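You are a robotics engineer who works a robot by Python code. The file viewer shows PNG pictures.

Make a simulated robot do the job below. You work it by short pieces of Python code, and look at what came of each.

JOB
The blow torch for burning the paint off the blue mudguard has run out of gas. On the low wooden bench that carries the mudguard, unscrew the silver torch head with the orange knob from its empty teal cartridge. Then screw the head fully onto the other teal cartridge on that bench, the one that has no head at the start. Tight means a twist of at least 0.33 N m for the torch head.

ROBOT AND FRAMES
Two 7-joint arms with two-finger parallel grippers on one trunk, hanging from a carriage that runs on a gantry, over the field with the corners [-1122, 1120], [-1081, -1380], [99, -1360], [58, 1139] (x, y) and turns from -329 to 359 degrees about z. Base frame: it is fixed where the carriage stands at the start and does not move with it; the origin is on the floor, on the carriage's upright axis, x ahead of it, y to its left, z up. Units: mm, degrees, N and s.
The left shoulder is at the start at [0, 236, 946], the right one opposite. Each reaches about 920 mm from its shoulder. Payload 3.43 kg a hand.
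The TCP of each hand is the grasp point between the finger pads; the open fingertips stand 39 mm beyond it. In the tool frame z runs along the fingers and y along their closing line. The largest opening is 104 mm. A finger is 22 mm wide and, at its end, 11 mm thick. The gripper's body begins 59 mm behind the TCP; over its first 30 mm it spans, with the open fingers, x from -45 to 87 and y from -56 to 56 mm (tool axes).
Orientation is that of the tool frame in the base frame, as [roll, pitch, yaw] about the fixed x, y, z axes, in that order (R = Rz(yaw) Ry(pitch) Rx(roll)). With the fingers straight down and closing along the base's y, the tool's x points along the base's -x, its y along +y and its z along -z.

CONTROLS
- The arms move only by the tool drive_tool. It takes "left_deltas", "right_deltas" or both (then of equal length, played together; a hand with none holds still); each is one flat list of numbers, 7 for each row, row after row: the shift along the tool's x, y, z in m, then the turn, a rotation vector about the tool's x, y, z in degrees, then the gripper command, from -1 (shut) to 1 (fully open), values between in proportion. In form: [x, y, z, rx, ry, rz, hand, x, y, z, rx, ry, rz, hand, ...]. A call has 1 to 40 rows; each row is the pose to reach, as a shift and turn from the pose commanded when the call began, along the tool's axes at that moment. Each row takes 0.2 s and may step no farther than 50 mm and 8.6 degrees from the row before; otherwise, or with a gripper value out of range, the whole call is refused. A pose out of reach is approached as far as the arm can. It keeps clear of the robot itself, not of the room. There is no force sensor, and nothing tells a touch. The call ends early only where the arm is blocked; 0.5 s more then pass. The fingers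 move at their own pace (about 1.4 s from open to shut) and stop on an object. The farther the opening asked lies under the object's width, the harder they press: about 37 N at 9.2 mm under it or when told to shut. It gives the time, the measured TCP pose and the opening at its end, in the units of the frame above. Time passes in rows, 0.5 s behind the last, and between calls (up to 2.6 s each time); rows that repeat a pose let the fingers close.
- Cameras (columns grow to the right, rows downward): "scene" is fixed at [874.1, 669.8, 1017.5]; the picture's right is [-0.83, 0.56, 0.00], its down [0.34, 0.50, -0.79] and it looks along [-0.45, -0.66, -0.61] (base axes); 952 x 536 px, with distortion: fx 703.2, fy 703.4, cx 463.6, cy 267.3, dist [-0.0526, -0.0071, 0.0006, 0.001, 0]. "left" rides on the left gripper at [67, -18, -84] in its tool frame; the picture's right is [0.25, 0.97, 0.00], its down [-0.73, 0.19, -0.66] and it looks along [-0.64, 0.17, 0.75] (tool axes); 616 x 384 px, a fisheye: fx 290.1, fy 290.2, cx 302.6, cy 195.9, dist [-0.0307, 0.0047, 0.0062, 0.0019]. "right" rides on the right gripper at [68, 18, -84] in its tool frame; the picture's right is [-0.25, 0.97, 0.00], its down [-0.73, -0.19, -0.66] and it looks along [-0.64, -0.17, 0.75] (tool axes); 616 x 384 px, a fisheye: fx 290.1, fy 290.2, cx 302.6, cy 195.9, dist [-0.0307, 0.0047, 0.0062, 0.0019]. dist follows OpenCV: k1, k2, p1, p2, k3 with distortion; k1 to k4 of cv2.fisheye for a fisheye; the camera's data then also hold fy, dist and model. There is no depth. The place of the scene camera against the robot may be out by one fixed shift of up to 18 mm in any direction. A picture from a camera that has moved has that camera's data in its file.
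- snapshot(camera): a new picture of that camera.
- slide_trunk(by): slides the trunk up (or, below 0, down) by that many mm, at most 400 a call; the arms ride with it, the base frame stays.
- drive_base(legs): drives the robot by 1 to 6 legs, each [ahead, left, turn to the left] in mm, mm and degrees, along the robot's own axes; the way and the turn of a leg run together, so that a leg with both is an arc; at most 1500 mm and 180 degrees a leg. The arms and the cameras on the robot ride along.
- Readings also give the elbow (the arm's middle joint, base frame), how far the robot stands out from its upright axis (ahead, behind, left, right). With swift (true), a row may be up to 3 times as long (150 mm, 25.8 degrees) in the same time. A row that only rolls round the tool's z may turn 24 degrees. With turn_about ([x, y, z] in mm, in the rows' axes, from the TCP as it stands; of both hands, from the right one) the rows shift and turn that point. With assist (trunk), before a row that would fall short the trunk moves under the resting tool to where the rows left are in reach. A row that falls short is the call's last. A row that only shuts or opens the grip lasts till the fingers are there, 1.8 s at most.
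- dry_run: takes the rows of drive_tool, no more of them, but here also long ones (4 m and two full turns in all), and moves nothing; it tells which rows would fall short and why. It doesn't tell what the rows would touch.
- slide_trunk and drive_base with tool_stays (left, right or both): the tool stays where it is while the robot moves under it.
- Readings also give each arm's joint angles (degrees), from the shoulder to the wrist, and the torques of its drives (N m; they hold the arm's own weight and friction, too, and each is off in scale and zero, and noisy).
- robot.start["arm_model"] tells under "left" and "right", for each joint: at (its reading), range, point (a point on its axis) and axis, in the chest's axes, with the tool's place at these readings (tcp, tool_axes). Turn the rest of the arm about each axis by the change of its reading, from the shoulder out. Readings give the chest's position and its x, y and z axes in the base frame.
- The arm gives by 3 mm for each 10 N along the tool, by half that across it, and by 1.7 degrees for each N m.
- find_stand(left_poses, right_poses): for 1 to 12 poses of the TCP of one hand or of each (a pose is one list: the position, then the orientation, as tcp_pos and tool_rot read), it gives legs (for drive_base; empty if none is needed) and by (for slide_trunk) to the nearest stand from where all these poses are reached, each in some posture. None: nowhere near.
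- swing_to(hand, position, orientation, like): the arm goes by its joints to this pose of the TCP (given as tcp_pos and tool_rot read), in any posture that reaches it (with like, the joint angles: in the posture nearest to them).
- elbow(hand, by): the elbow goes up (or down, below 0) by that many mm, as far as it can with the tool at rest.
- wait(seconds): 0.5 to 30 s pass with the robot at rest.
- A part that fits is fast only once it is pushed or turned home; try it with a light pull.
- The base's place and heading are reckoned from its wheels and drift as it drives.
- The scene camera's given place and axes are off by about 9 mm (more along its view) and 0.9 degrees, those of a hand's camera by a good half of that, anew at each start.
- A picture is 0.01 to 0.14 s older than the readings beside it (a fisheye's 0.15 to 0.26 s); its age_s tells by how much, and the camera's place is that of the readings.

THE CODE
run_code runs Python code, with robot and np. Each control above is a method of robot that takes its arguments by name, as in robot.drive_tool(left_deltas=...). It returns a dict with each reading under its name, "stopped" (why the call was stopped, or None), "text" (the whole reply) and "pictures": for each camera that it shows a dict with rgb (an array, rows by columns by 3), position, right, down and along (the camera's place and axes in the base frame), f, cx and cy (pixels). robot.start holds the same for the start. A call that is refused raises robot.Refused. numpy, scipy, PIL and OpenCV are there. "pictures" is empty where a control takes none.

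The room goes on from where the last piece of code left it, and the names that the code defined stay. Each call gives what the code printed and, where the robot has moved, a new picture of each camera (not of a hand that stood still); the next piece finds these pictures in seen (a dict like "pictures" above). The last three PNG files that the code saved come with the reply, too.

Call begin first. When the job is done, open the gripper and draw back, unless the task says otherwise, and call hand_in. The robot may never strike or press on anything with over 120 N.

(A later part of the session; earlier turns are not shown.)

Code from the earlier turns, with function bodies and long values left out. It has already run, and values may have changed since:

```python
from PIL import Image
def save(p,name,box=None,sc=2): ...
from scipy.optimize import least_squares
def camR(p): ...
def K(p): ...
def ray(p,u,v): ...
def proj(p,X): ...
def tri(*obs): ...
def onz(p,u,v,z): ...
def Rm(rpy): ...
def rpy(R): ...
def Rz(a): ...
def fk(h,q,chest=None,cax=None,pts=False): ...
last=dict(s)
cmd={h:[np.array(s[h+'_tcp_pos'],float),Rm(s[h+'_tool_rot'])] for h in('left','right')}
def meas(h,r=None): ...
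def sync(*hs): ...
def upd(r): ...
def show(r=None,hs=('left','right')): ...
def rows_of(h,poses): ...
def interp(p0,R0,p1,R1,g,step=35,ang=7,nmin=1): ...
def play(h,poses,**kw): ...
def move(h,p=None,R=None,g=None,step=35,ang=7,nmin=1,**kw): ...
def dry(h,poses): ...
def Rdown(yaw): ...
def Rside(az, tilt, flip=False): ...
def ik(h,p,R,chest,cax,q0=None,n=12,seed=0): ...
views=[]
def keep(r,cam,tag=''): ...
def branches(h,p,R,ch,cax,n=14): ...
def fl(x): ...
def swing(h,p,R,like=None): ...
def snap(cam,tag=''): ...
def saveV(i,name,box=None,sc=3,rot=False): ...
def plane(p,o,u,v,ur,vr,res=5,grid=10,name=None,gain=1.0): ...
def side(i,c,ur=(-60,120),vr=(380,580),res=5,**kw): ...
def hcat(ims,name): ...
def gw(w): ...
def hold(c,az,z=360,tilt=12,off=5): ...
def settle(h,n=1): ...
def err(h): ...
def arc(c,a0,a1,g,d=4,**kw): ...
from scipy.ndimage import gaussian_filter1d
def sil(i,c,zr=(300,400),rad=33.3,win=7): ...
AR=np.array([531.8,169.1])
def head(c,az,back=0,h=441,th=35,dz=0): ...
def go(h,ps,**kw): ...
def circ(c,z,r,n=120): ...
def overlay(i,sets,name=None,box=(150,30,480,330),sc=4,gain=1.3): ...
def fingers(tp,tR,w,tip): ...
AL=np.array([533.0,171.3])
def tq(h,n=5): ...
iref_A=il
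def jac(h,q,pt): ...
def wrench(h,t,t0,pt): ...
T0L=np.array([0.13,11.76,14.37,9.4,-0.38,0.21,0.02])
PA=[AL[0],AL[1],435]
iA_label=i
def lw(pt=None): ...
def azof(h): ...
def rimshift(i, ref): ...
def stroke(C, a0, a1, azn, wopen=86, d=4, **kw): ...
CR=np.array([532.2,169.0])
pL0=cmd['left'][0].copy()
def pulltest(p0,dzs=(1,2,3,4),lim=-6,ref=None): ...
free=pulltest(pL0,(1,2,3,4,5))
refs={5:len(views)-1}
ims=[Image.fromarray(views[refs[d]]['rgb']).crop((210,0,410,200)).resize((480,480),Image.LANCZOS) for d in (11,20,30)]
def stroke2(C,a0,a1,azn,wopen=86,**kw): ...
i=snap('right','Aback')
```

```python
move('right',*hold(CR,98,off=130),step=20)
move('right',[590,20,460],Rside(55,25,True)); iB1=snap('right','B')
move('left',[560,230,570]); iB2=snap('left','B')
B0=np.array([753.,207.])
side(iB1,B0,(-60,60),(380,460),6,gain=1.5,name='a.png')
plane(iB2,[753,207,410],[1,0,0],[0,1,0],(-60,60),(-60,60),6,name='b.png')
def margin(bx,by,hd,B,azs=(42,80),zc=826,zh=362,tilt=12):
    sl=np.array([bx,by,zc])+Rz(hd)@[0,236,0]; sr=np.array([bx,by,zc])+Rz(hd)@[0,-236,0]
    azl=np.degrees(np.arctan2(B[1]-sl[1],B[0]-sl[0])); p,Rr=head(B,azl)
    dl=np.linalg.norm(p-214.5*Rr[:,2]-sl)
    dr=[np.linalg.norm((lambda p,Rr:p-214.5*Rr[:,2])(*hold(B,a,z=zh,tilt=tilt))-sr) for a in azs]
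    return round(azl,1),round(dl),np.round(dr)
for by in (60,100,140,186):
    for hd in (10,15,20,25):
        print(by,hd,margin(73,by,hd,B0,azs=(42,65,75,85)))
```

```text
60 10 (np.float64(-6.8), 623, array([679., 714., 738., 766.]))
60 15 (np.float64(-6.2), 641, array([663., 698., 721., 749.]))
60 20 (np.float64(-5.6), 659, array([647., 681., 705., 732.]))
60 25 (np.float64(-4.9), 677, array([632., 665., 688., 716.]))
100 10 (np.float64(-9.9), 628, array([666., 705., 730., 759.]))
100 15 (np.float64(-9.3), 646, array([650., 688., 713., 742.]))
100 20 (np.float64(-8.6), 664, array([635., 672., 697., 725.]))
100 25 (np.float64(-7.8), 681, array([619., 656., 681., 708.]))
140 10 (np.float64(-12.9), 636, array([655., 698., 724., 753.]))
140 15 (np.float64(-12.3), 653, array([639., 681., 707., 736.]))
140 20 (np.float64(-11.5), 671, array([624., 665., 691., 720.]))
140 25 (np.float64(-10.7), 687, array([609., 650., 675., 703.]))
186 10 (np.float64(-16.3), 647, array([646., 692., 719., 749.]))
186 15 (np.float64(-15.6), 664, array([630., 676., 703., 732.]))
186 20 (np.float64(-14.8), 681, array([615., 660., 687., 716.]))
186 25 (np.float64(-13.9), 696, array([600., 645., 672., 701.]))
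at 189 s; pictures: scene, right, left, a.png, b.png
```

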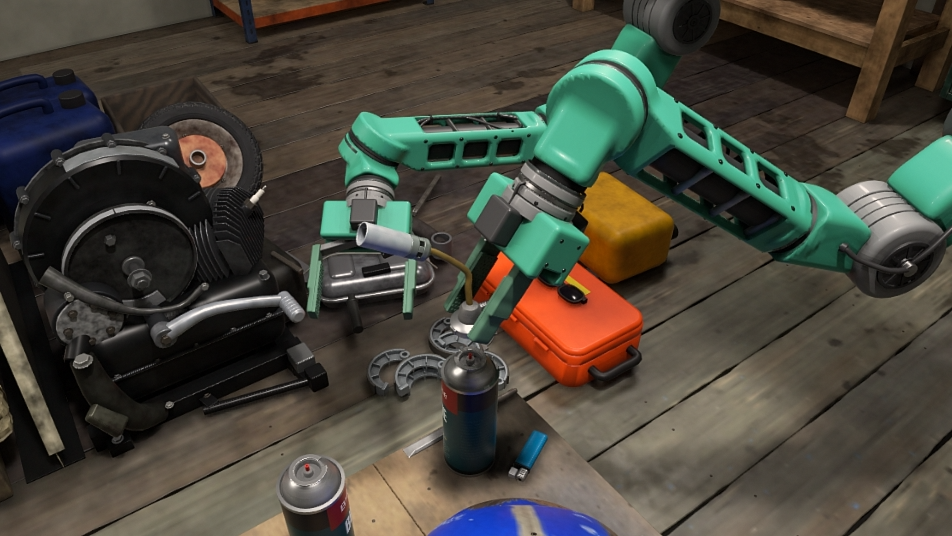

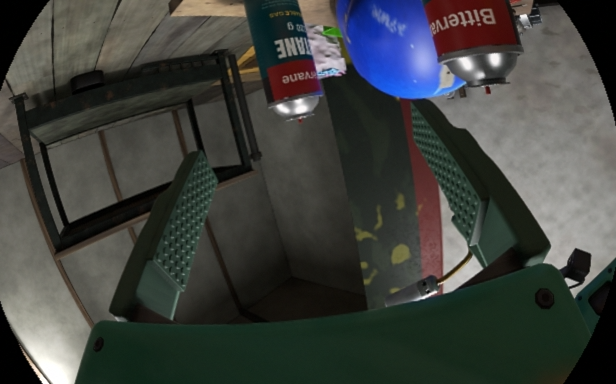

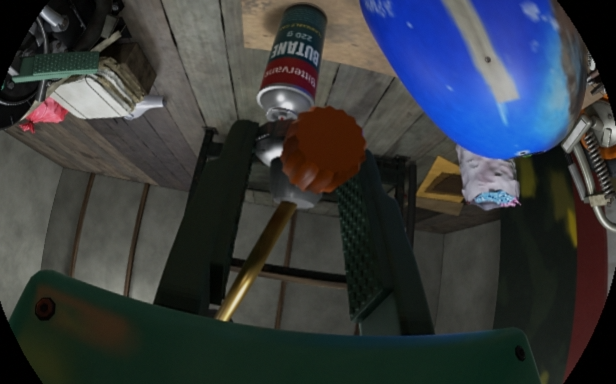

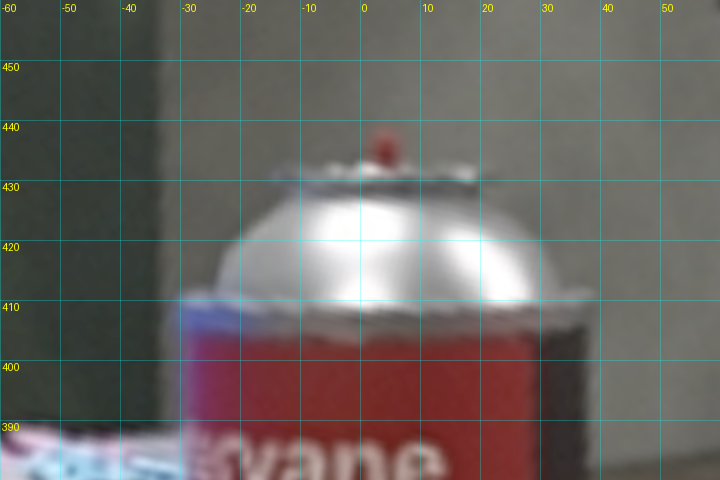

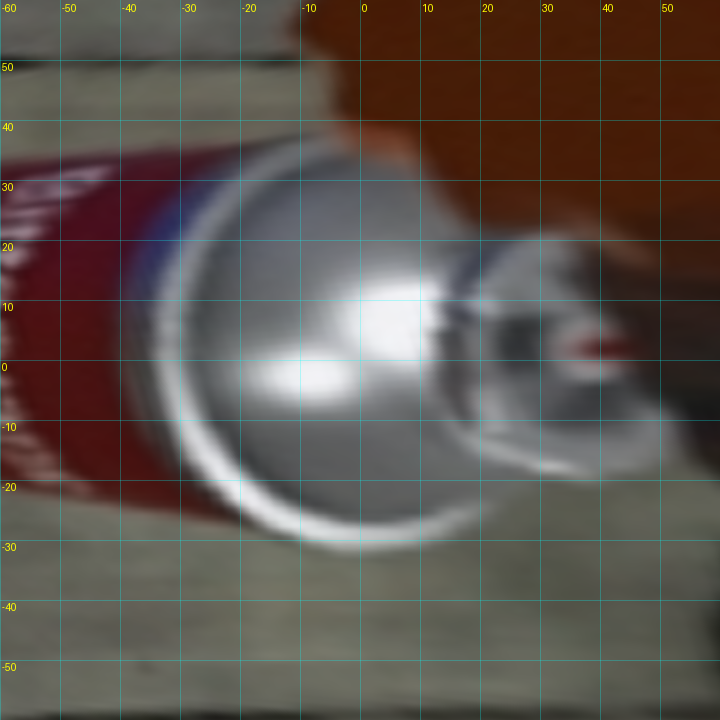

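```python
ps=interp(*cmd['right'],[560,-60,520],Rside(50,25,True),1)+interp([560,-60,520],Rside(50,25,True),[500,-170,530],Rside(35,25,True),1)
r=go('right',ps)
if r is not None and not r['stopped']:
    r=upd(robot.drive_base(legs=[[0,-36,0],[0,0,20]])); sync(); show(); print(last['trunk travel left (down, up)'])
```

```text
left [516.8, 358.9, 568.2] [179.6, 35.1, -165.2] w 38.9 q [-26.9, -14.9, 47.1, 90.7, 22.5, -109.3, 53.1] tq [-0.01, 13.62, 15.46, 8.92, -0.32, 0.28, 0.05]
right [596.0, -38.1, 528.2] [-179.8, 65.2, -124.7] w 104.0 q [41.2, -27.5, 35.7, 98.5, 94.2, -102.5, -37.2] tq [-0.09, 8.76, 19.57, 7.79, 1.5, 0.72, -0.36]
stopped None chest [69.0, 152.1, 843.1] base [68.2, 149.0, 20.2] t 192.7
[-17.0, 623.0]
at 193 s; pictures: scene, right, left
```

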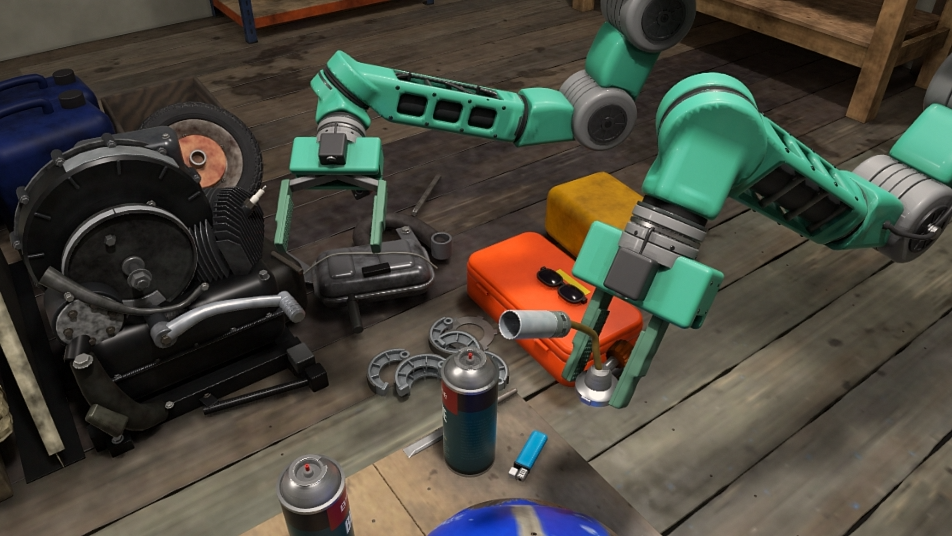

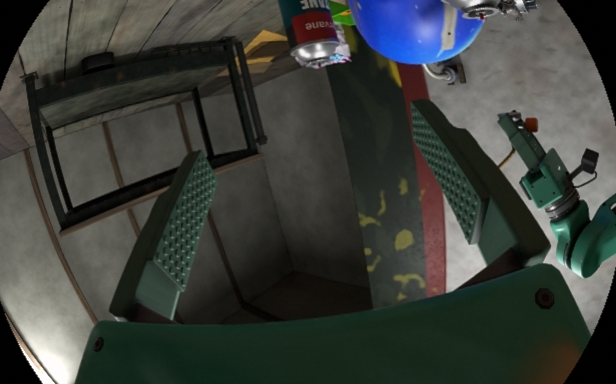

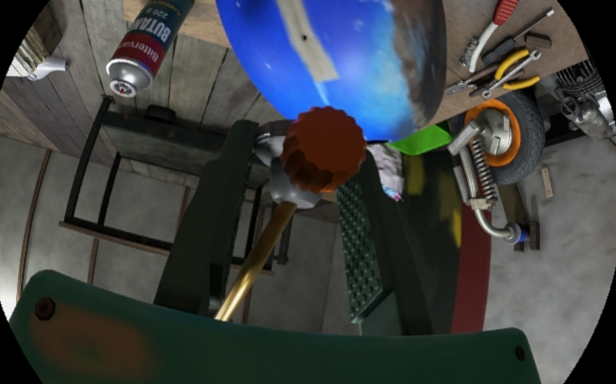

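```python
r=upd(robot.slide_trunk(by=-16)); sync()
B=np.array([758.,207.])
p,Rr=hold(B,60,off=130)
ps=interp(*cmd['right'],p+[0,0,70],Rside(60,20,True),1)+interp(p+[0,0,70],Rside(60,20,True),p,Rr,1)
print(dry('right',ps+interp(p,Rr,*hold(B,60),1)+arc(B,60,76,1,d=4)+arc(B,76,38,1,d=8)))
go('right',ps); print(settle('right'))
i=snap('right','Bfront'); print(sil(i,B,rad=33.6,win=8)); show(); iB_label=i
side(i,B,(-70,70),(300,460),4,gain=1.5,name='a.png')
```

```text
every row is in reach
(array([-0.22, -1.58, -0.93]), array([-0.08,  0.07,  0.4 ]))
(array([750.63, 208.53]), array([126.33,   6.87]), array([-41.66,  27.21]))
left [516.1, 357.3, 552.0] [179.6, 35.1, -165.2] w 38.9 q [-26.9, -15.0, 47.2, 90.5, 22.5, -109.2, 53.1] tq [0.01, 13.17, 15.23, 9.14, -0.36, 0.4, 0.02]
right [694.2, 95.3, 386.1] [179.9, 77.9, -119.7] w 104.0 q [22.4, -2.3, 17.3, 67.0, 100.8, -72.6, -72.5] tq [-0.12, 15.34, 21.03, 7.64, 1.45, 0.19, -0.3]
stopped None chest [69.3, 151.2, 827.0] base [68.2, 149.0, 20.2] t 196.5
at 197 s; pictures: scene, right, left, a.png
```

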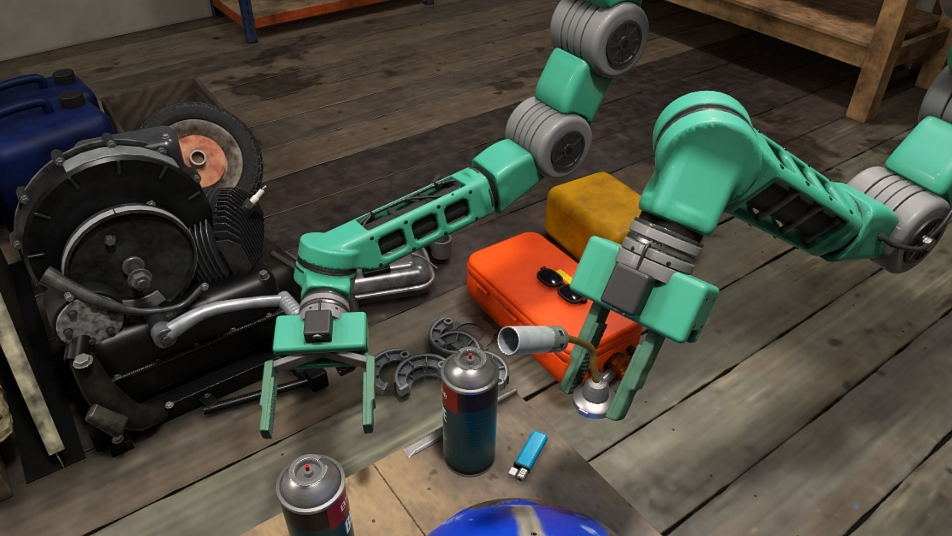

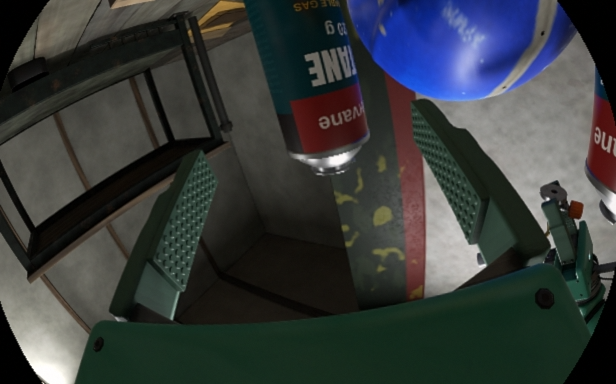

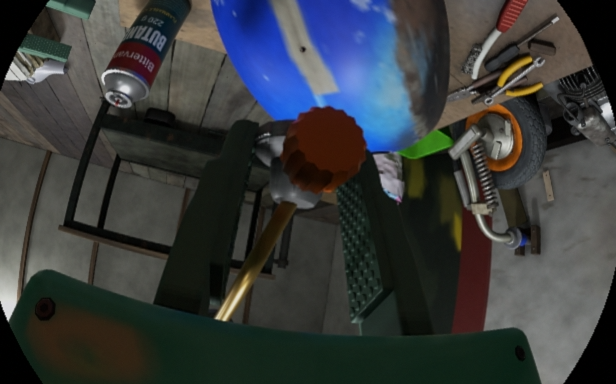

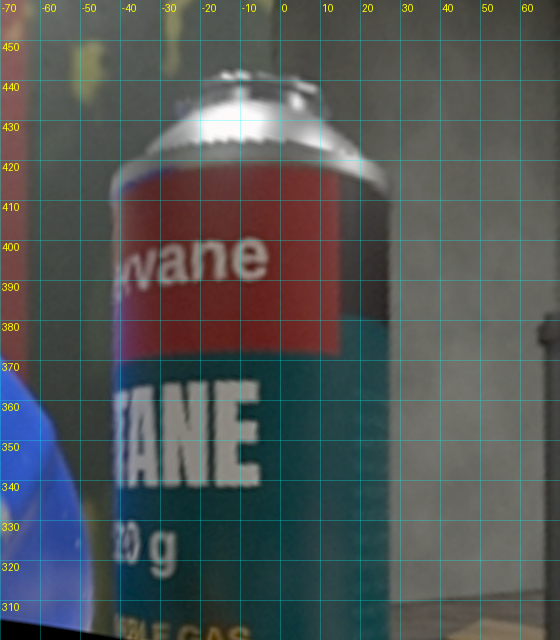

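```python
B=np.array([751.,208.3])
move('right',*hold(B,60,off=60),step=20); i=snap('right'); print(sil(i,B,win=6))
move('right',*hold(B,60),step=15); az=60; bv=[]
for a in (60,74,42):
    play('right',arc(B,az,a,1,d=3)+[(*hold(B,a),1)]); az=a; i=snap('right','B%d'%a); bv.append(i); print(a,sil(i,B,win=5),err('right'),last['right_joint angles'],last['chest position'][2])
hcat([side(k,B,(-48,48),(300,440),4,gain=1.6) for k in bv],'a.png')
```

```text
(array([751.9 , 210.81]), array([62.16, -0.57]), array([-34.27,  32.73]))
60 (array([751.85, 209.66]), array([9.03, 0.01]), array([-34.77,  34.35])) (array([-1.15, -2.26,  0.26]), array([-0.08,  0.07,  0.4 ])) [9.9, 15.8, 9.6, 49.2, 102.6, -56.8, -85.0] 827.0
74 (array([749.18, 207.65]), array([4.92, 0.77]), array([-37.12,  34.05])) (array([-1.05, -0.9 , -1.04]), array([-0.07,  0.11,  0.49])) [12.8, 32.3, 2.6, 33.2, 108.0, -76.0, -87.2] 828.7
42 (array([750.94, 210.99]), array([9.44, 2.88]), array([-37.1 ,  32.11])) (array([-1.47, -2.53, -0.94]), array([-0.38,  0.33,  0.31])) [3.6, 5.0, 13.0, 59.5, 95.0, -29.1, -85.8] 828.7
at 204 s; pictures: scene, right, a.png
```

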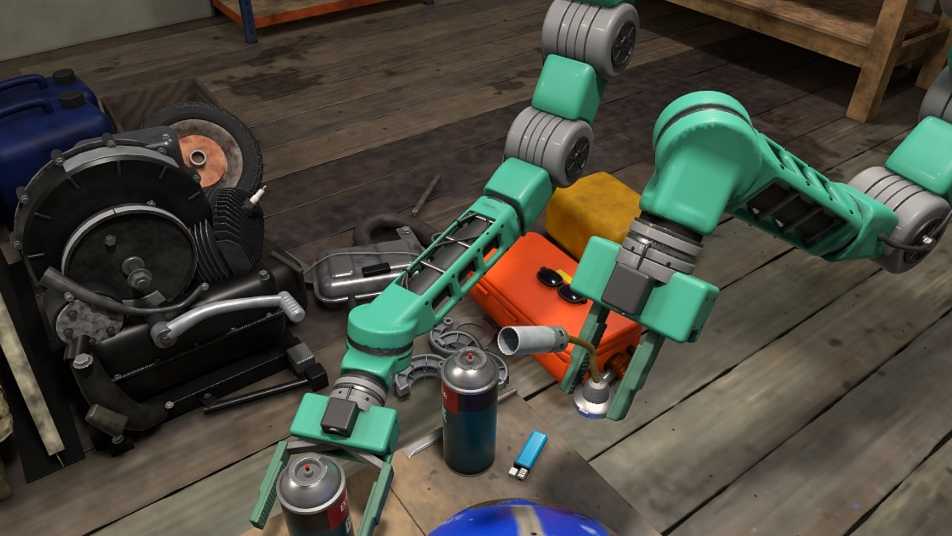

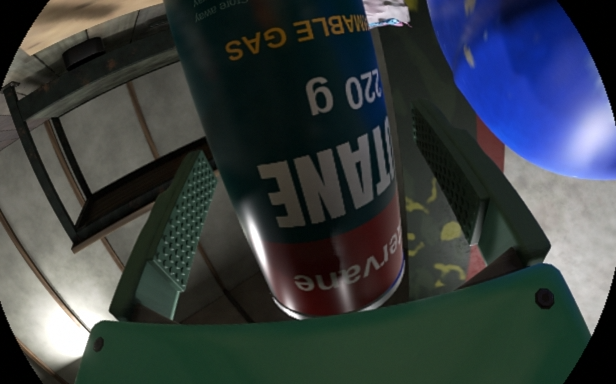

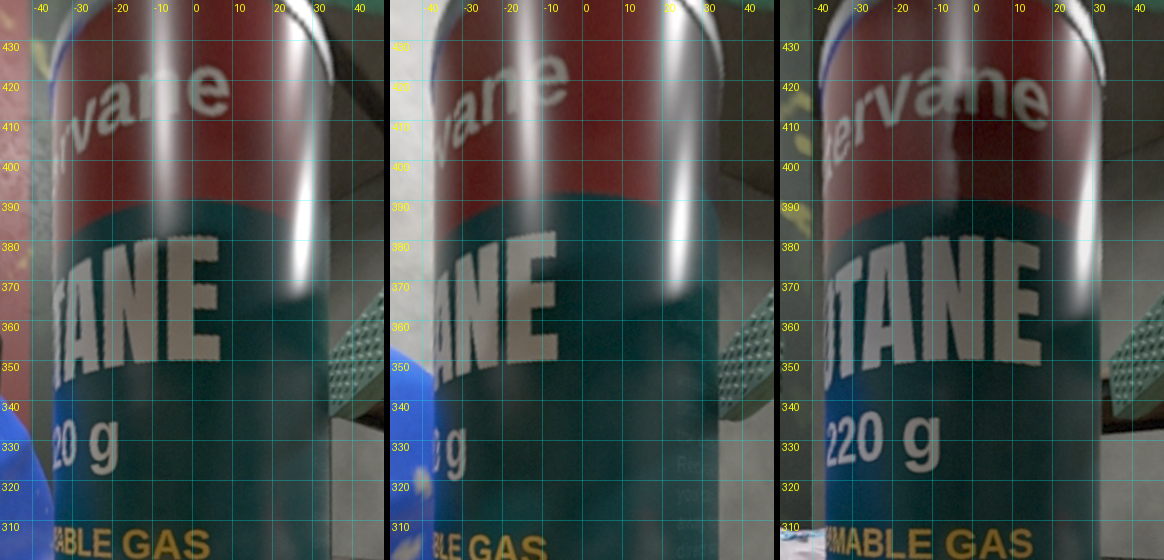

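```python
CB=np.array([753.1,210.5])
play('right',arc(CB,42,62,1))
move('right',*hold(CB,62,off=135),step=25)
go('right',interp(*cmd['right'],[708,78,462],Rside(72,25,True),1))
BL=np.array([752.,211.])
AZL=-12
off0=pL0-head(AL,-5)[0]; print(off0)
def headB(c,dz): 
    p,Rr=head(c,AZL,dz=dz); return p+off0,Rr
sync('left')
ps=interp(*cmd['left'],[620,270,560],headB(BL,0)[1],-1,step=20,ang=4)+interp([620,270,560],headB(BL,0)[1],*headB(BL,75),-1,step=20)+interp(*headB(BL,75),*headB(BL,40),-1,step=12)
print(dry('left',ps+interp(*headB(BL,40),*headB(BL,-3),-1)))
go('left',ps); print(settle('left')); show()
il=snap('left'); ir=snap('right')
side(ir,B,(-70,70),(390,520),6,gain=1.5,name='a.png'); saveV(il,'b.png',(170,0,450,270),3)
```

```text
[ 0.   0.  -0.8]
every row is in reach
(array([ 1.14, -0.23,  1.13]), array([ 0.4 , -0.09, -0.31]))
left [742.2, 213.1, 497.3] [179.5, 35.0, 167.4] w 38.9 q [-32.2, 42.5, 18.7, 35.7, 20.0, -72.9, 20.1] tq [-0.14, 26.12, 18.12, 9.82, -0.1, 0.66, -0.01]
right [705.2, 77.2, 462.1] [179.8, 64.8, -107.7] w 104.0 q [24.6, 3.2, 25.3, 68.8, 92.8, -97.7, -47.8] tq [-0.24, 17.56, 23.25, 7.95, 1.43, 0.56, -0.31]
stopped None chest [70.3, 151.9, 827.8] base [68.2, 149.1, 20.2] t 213.1
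at 213 s; pictures: scene, right, left, a.png, b.png
```

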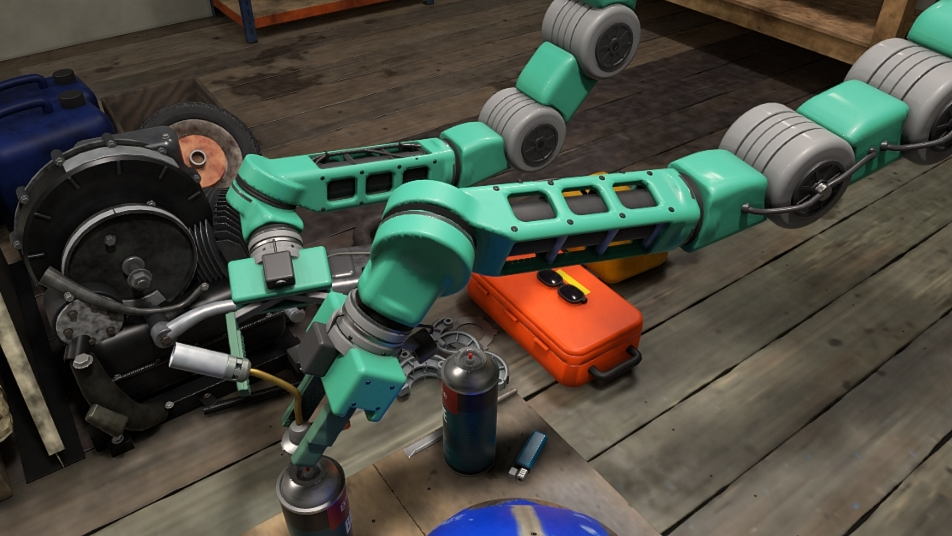

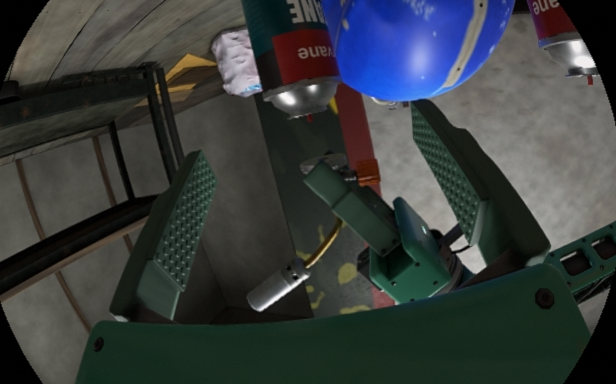

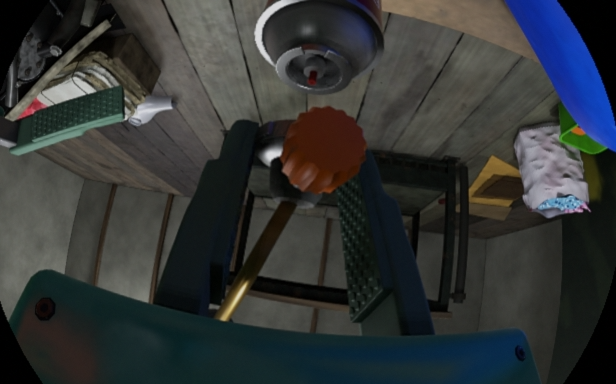

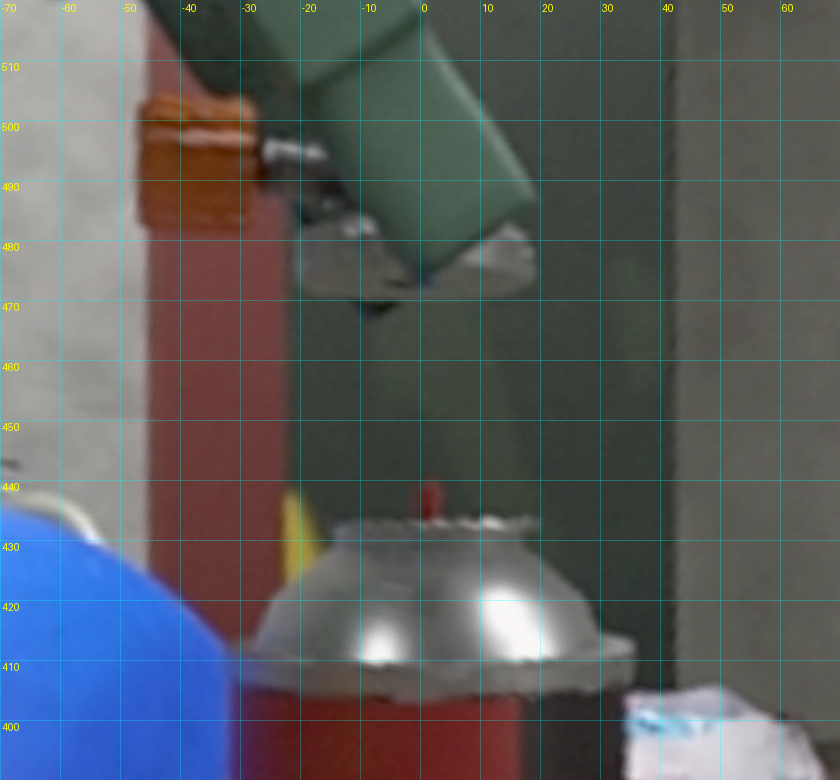

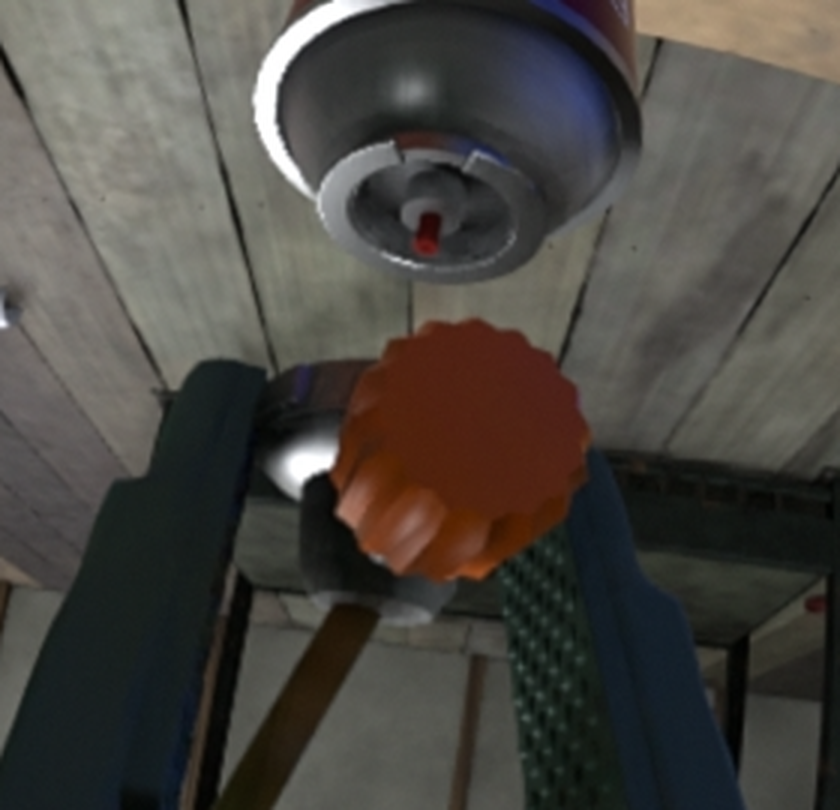

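```python
BL=BL+[2.0,-0.6]
move('left',*headB(BL,20),step=8); il=snap('left'); ir=snap('right'); print(err('left'))
def handview(i,dz):
    # the left picture as if the hand stood at its nominal pose over (0,0), azimuth 0, dz above the seat
    p=dict(views[i]); tp,tR=p['tcp']; p0,R0=head([0,0],0,dz=dz)
    M=R0@tR.T; p['position']=p0+R0@np.array([67,-18,-84.])
    Rc=np.array([views[refs[20]][k] for k in('right','down','along')])@views[refs[20]]['tcp'][1]
    p['right'],p['down'],p['along']=Rc@R0.T
    return p
def top(i,dz,z,rng=45,res=7): return plane(handview(i,dz),[0,0,z],[1,0,0],[0,1,0],(-rng,rng),(-rng,rng),res,grid=5,gain=1.3)
hcat([top(refs[20],20,408),top(il,20,408)],'a.png')
side(ir,B,(-50,50),(400,480),9,gain=1.6,grid=5,name='b.png')
print(rimshift(il,refs[20]))
```

```text
(array([ 0.24, -0.53,  0.53]), array([ 0.28, -0.27, -0.37]))
(np.float64(4.0), np.float64(-4.0), 0.78)
at 214 s; pictures: scene, left, a.png, b.png
```

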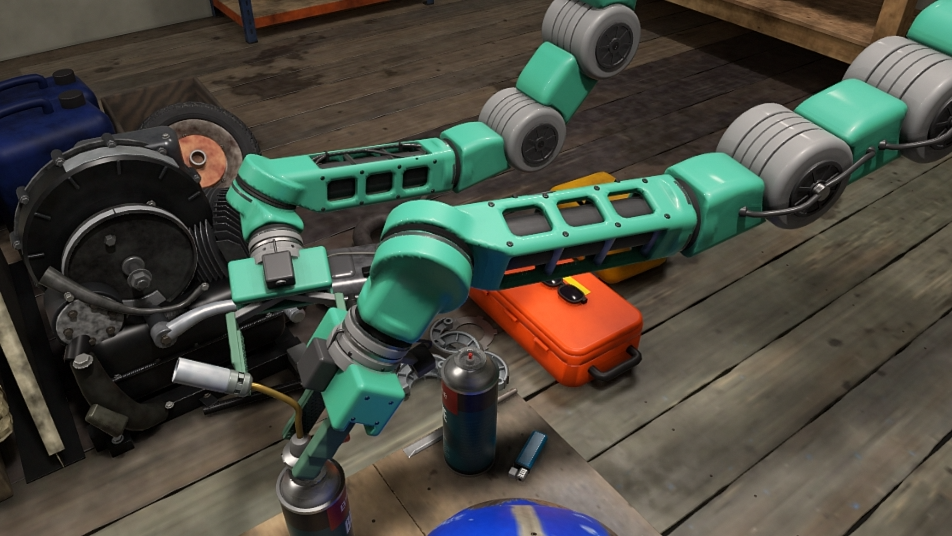

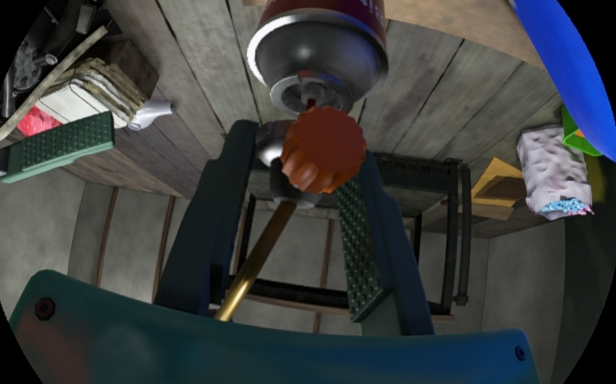

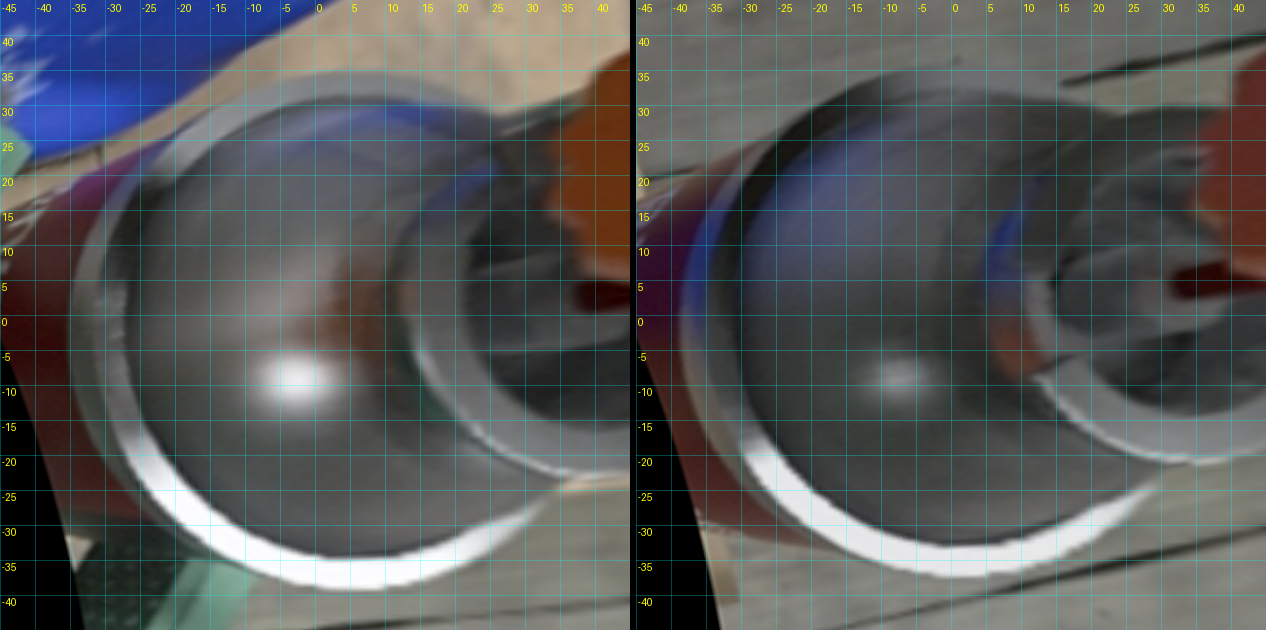

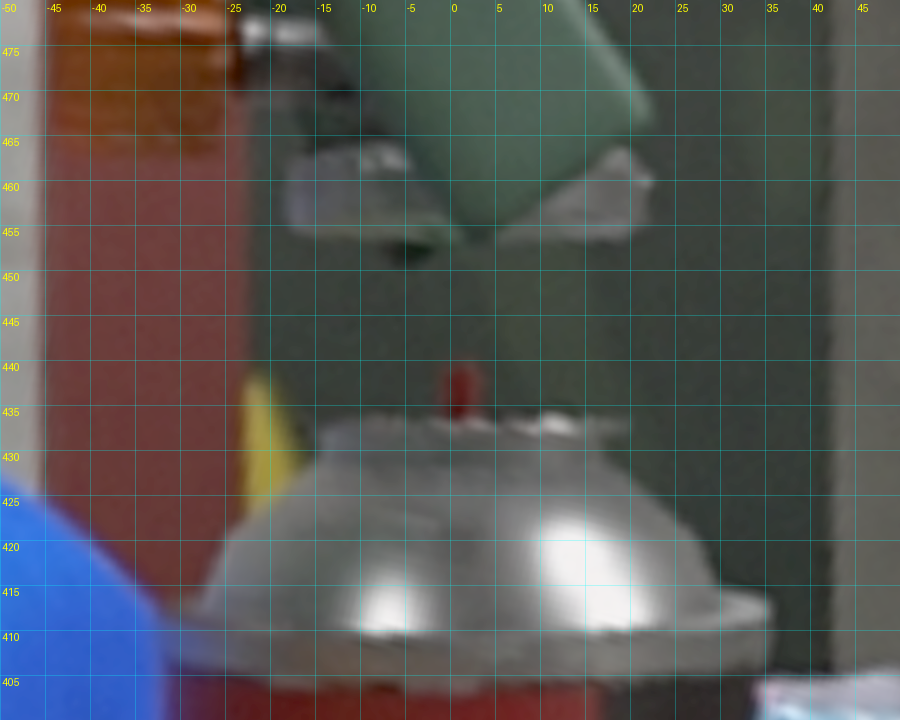

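```python
def rimfit(i,dz,z=408):
    # outer edge of the bright band on the -y side of the rim: fit a circle of fixed radius
    res=8;rng=50
    im=np.array(plane(handview(i,dz),[0,0,z],[1,0,0],[0,1,0],(-rng,rng),(-rng,rng),res,grid=0)).astype(float).mean(2)
    pts=[]
    for x in np.arange(-16,20,1.):
        col=gaussian_filter1d(im[:,int((x+rng)*res)],1.5); ys=rng-np.arange(len(col))/res
        m=(ys<-22)&(ys>-45); k=np.argmax(np.where(m,col,0)); gr=-np.gradient(col); kk=k+np.argmax(gr[k:k+6*res]); pts.append((x,ys[kk]))
    pts=np.array(pts); o=least_squares(lambda c:np.hypot(*(pts-c).T)-37,[3,-2],loss='soft_l1',f_scale=.2)
    return o.x,np.abs(o.fun).mean()
print('seated',rimfit(iref_A,0))
for d,k in refs.items(): print(d,rimfit(k,d-1.3),views[k]['tcp'][0])
print('now',rimfit(il,21.5),views[il]['tcp'][0])
```

```text
seated (array([ 4.32, -1.32]), np.float64(0.13696182407197732))
5 (array([ 5.48, -1.86]), np.float64(0.08982362788310144)) [520.9 173.  460.6]
8 (array([ 5.9 , -1.89]), np.float64(0.07482133495835026)) [521.9 172.9 463.9]
11 (array([ 6.61, -1.97]), np.float64(0.07521220123261191)) [521.1 173.5 466. ]
15 (array([ 4.18, -2.1 ]), np.float64(0.08064880729811838)) [522.6 173.1 473.2]
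20 (array([ 3.79, -1.81]), np.float64(0.09483174736297448)) [522.3 174.  476. ]
30 (array([ 3.78, -1.34]), np.float64(0.10356644753176031)) [521.2 172.4 486.3]
now (array([ 3.06, -0.5 ]), np.float64(0.1791793130707347)) [743.3 212.2 476.7]
at 214 s; pictures: none, as the robot has not moved
```

```python
BL=BL+[-0.8,1.1]
move('left',*headB(BL,14),step=6); move('left',*headB(BL,9),step=3); il=snap('left'); ir=snap('right'); print(err('left'))
T0L=tq('left',8); print(T0L); PB=[BL[0],BL[1],436]
print(rimfit(il,10.5))
side(ir,B,(-50,50),(400,480),9,gain=1.6,grid=5,name='b.png')
```

```text
(array([ 0.84, -0.03,  1.53]), array([ 0.34,  0.03, -0.27]))
[ 0.08 25.87 18.27 10.14 -0.01  0.59  0.03]
(array([ 2.47, -1.82]), np.float64(0.1051354093775717))
at 220 s; pictures: scene, left, b.png
```

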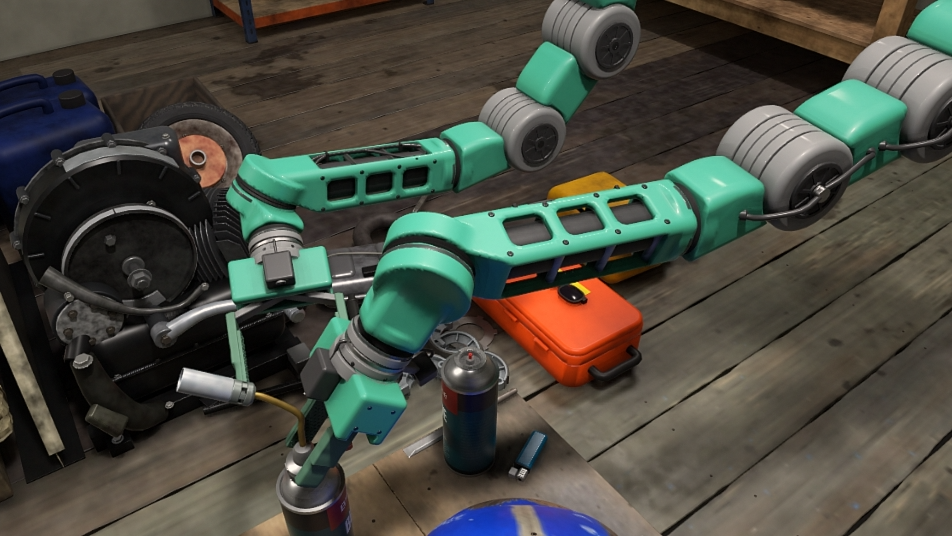

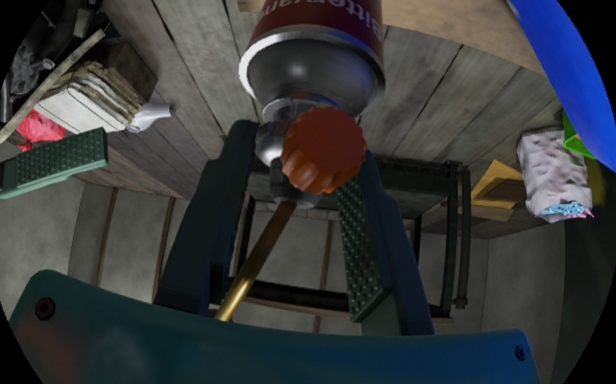

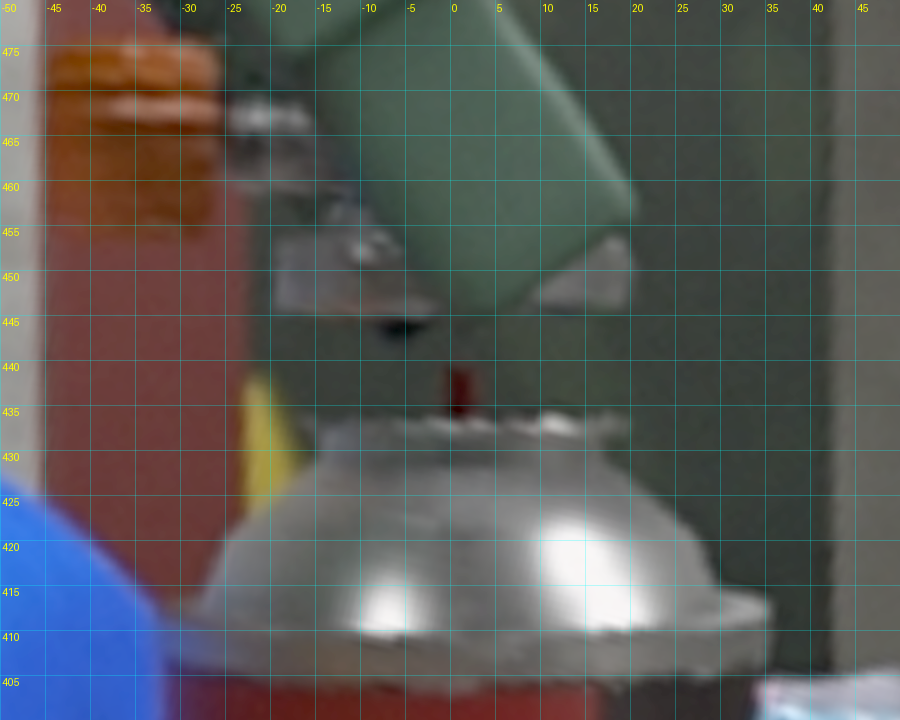

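```python
BL=BL+[0.4,-0.4]
for dz in (6,3,1,-0.5,-2,-3,-4,-5,-6):
    move('left',*headB(BL,dz)); w=wrench('left',tq('left',3),T0L,PB); il=snap('left')
    print(dz,w,last['left_tcp_pos'],rimfit(il,0)[0],rimshift(il,iref_A))
    dzB=dz
    if w[2]>3 or np.linalg.norm(w[:2])>4: break
ir=snap('right')
side(ir,B,(-50,50),(400,480),9,gain=1.6,grid=5,name='b.png')
hcat([Image.fromarray(views[k]['rgb']).crop((210,20,410,220)).resize((600,600),Image.LANCZOS) for k in (iref_A,il)],'a.png')
```

```text
6 [-0.58  0.04  0.12 -0.   -0.12  0.  ] [743.1, 212.7, 463.7] [-6.23 -0.12] (np.float64(2.25), np.float64(-12.0), 0.85)
3 [-0.29 -0.04  0.03  0.   -0.05 -0.01] [743.6, 212.6, 458.8] [-0.   -0.69] (np.float64(0.75), np.float64(-4.75), 0.88)
1 [ 0.03 -0.14 -0.03  0.03 -0.02  0.01] [742.6, 212.0, 458.7] [ 1.58 -0.87] (np.float64(0.5), np.float64(-3.0), 0.88)
-0.5 [-4.65  1.08  0.18 -0.18 -0.76 -0.02] [743.8, 212.8, 456.7] [ 3.68 -1.08] (np.float64(0.25), np.float64(-0.5), 0.89)
at 228 s; pictures: scene, left, b.png, a.png
```

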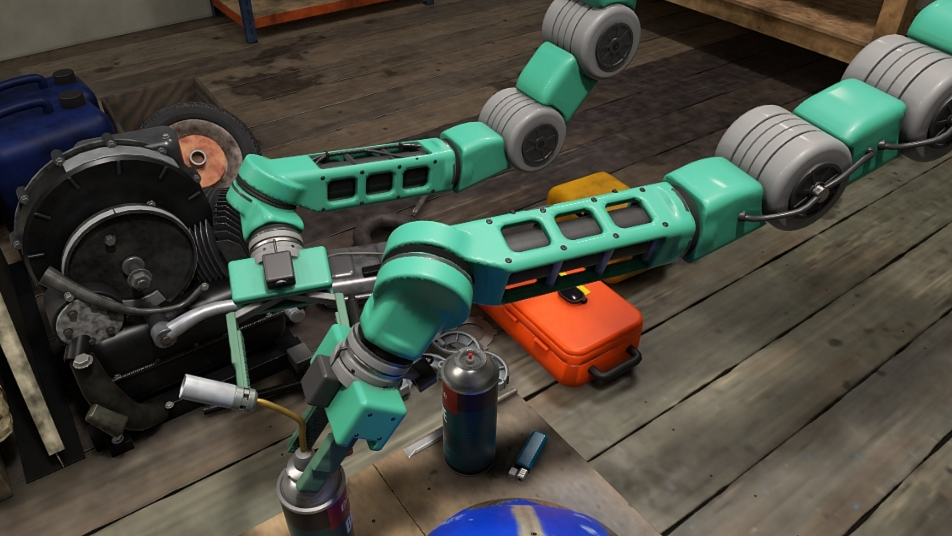

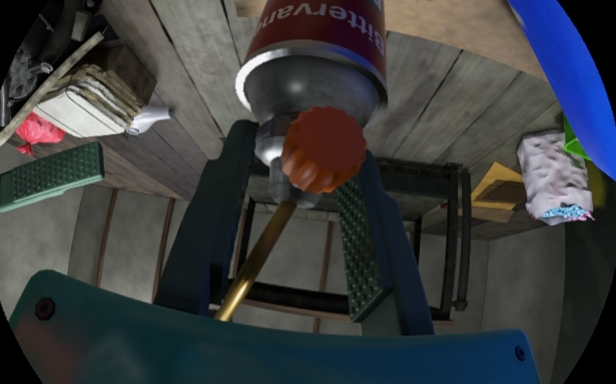

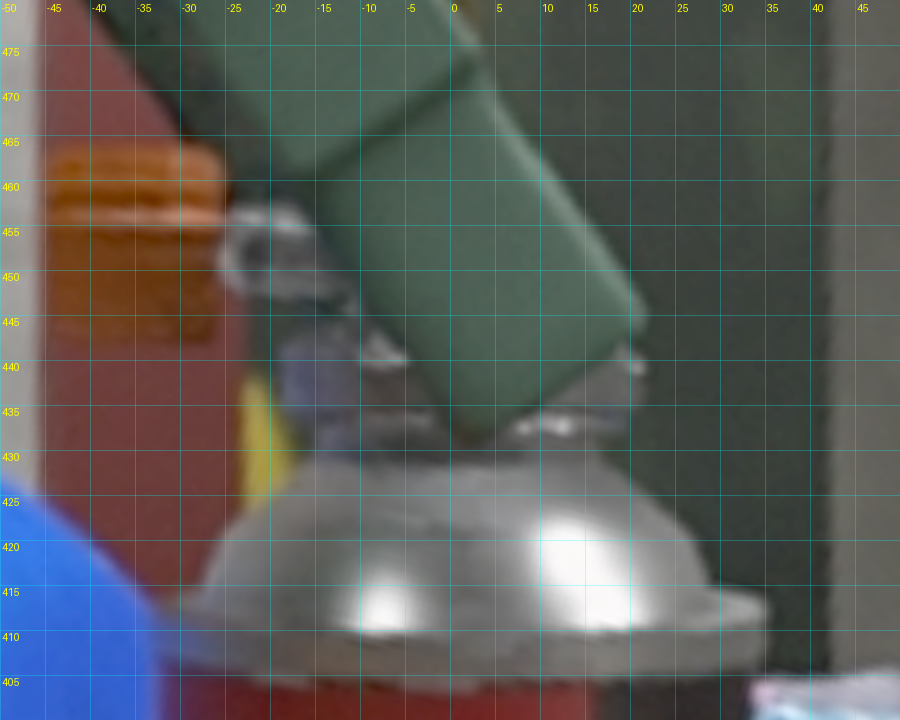

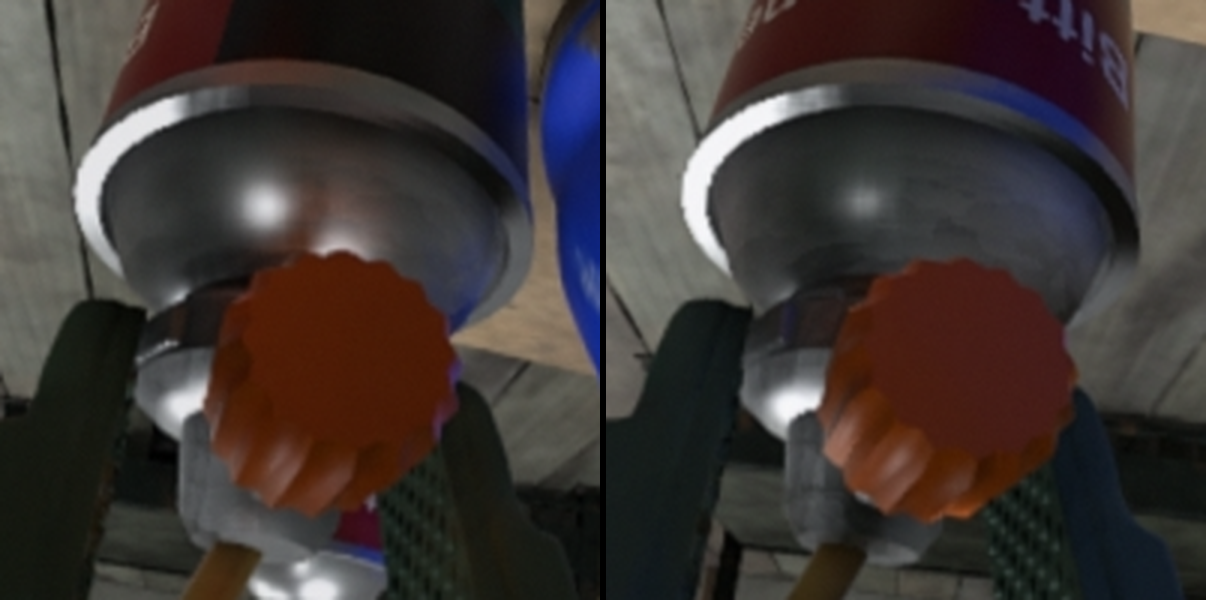

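```python
for dz in (-1.5,-2.3,-3,-3.7):
    move('left',*headB(BL,dz)); t=tq('left',3); w=wrench('left',t,T0L,PB); il=snap('left')
    print(dz,t-T0L,w,last['left_tcp_pos'],rimfit(il,0)[0],rimshift(il,iref_A))
    dzB=dz
    if w[2]>2.5 or np.linalg.norm(w[:2])>8: break
ir=snap('right')
side(ir,B,(-50,50),(400,480),9,gain=1.6,grid=5,name='b.png')
```

```text
-1.5 [-0.22 -2.33 -1.8  -1.23  0.04 -0.21 -0.01] [ 2.56 -0.24  2.44  0.09  0.56 -0.01] [743.7, 213.1, 456.7] [ 3.67 -1.09] (np.float64(0.25), np.float64(-0.5), 0.89)
-2.3 [-0.2  -2.22 -2.04 -1.49  0.02 -0.23 -0.02] [-1.18  0.51  3.42 -0.05 -0.05 -0.  ] [743.7, 213.1, 456.6] [ 3.67 -1.08] (np.float64(0.25), np.float64(-0.5), 0.89)
at 232 s; pictures: scene, b.png
```

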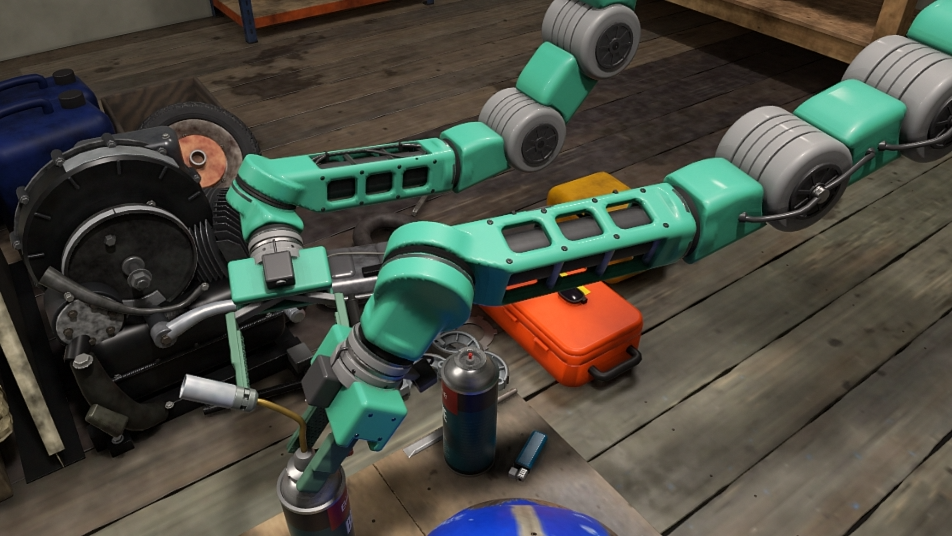

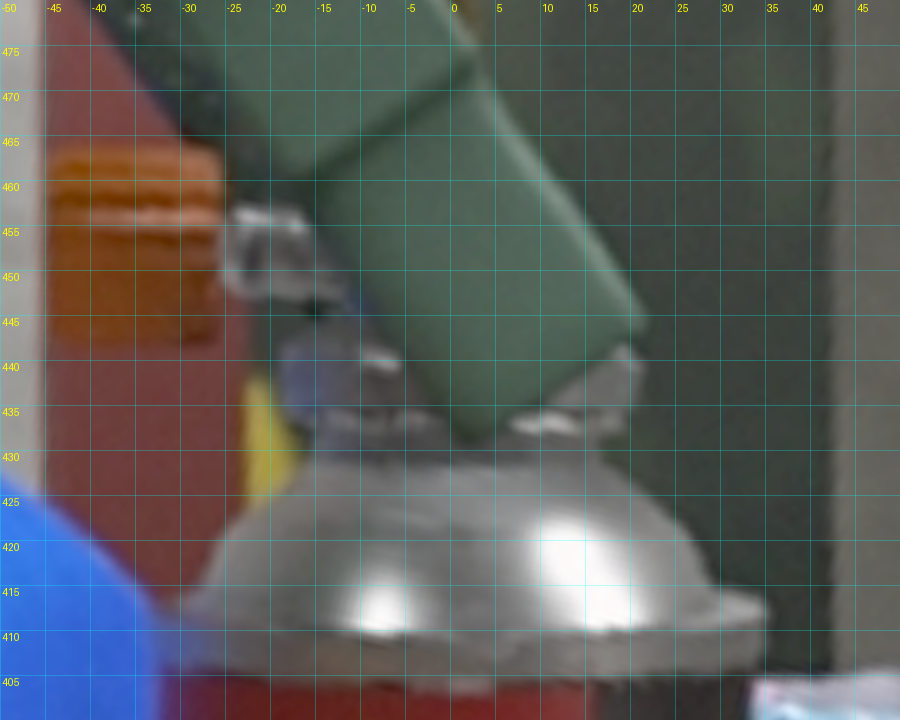

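```python
p,Rr=hold(CB,62,off=135)
ps=interp(*cmd['right'],p,Rr,1,step=25)+interp(p,Rr,*hold(CB,62),1,step=18)+arc(CB,62,42,1,d=4)+[(*hold(CB,42),1)]
go('right',ps); az=42
i=snap('right'); print(sil(i,B,win=5),err('right')); show()
t=tq('left',3); print(t-T0L,wrench('left',t,T0L,PB)); il=snap('left'); print(rimshift(il,iref_A))
```

```text
(array([750.97, 209.74]), array([5.83, 2.47]), array([-36.31,  33.6 ])) (array([-1.17, -3.23,  0.06]), array([-0.42,  0.02,  0.13]))
left [743.9, 213.1, 456.7] [179.6, 35.1, 167.5] w 38.9 q [-32.2, 44.4, 14.4, 32.5, 17.8, -65.9, 17.8] tq [-0.34, 23.78, 15.81, 8.29, -0.07, 0.32, 0.04]
right [748.3, 204.0, 361.1] [-178.6, 77.7, -136.5] w 104.0 q [3.3, 5.7, 12.3, 59.4, 95.0, -28.6, -86.3] tq [-0.42, 16.77, 21.79, 8.46, 0.72, -0.03, -0.32]
stopped None chest [70.5, 152.0, 827.8] base [68.2, 149.1, 20.2] t 235.6
[-0.23 -2.31 -2.19 -1.7   0.03 -0.29 -0.02] [-2.39  0.8   3.77 -0.1  -0.34  0.01]
(np.float64(0.25), np.float64(-0.25), 0.87)
at 237 s; pictures: scene, right
```

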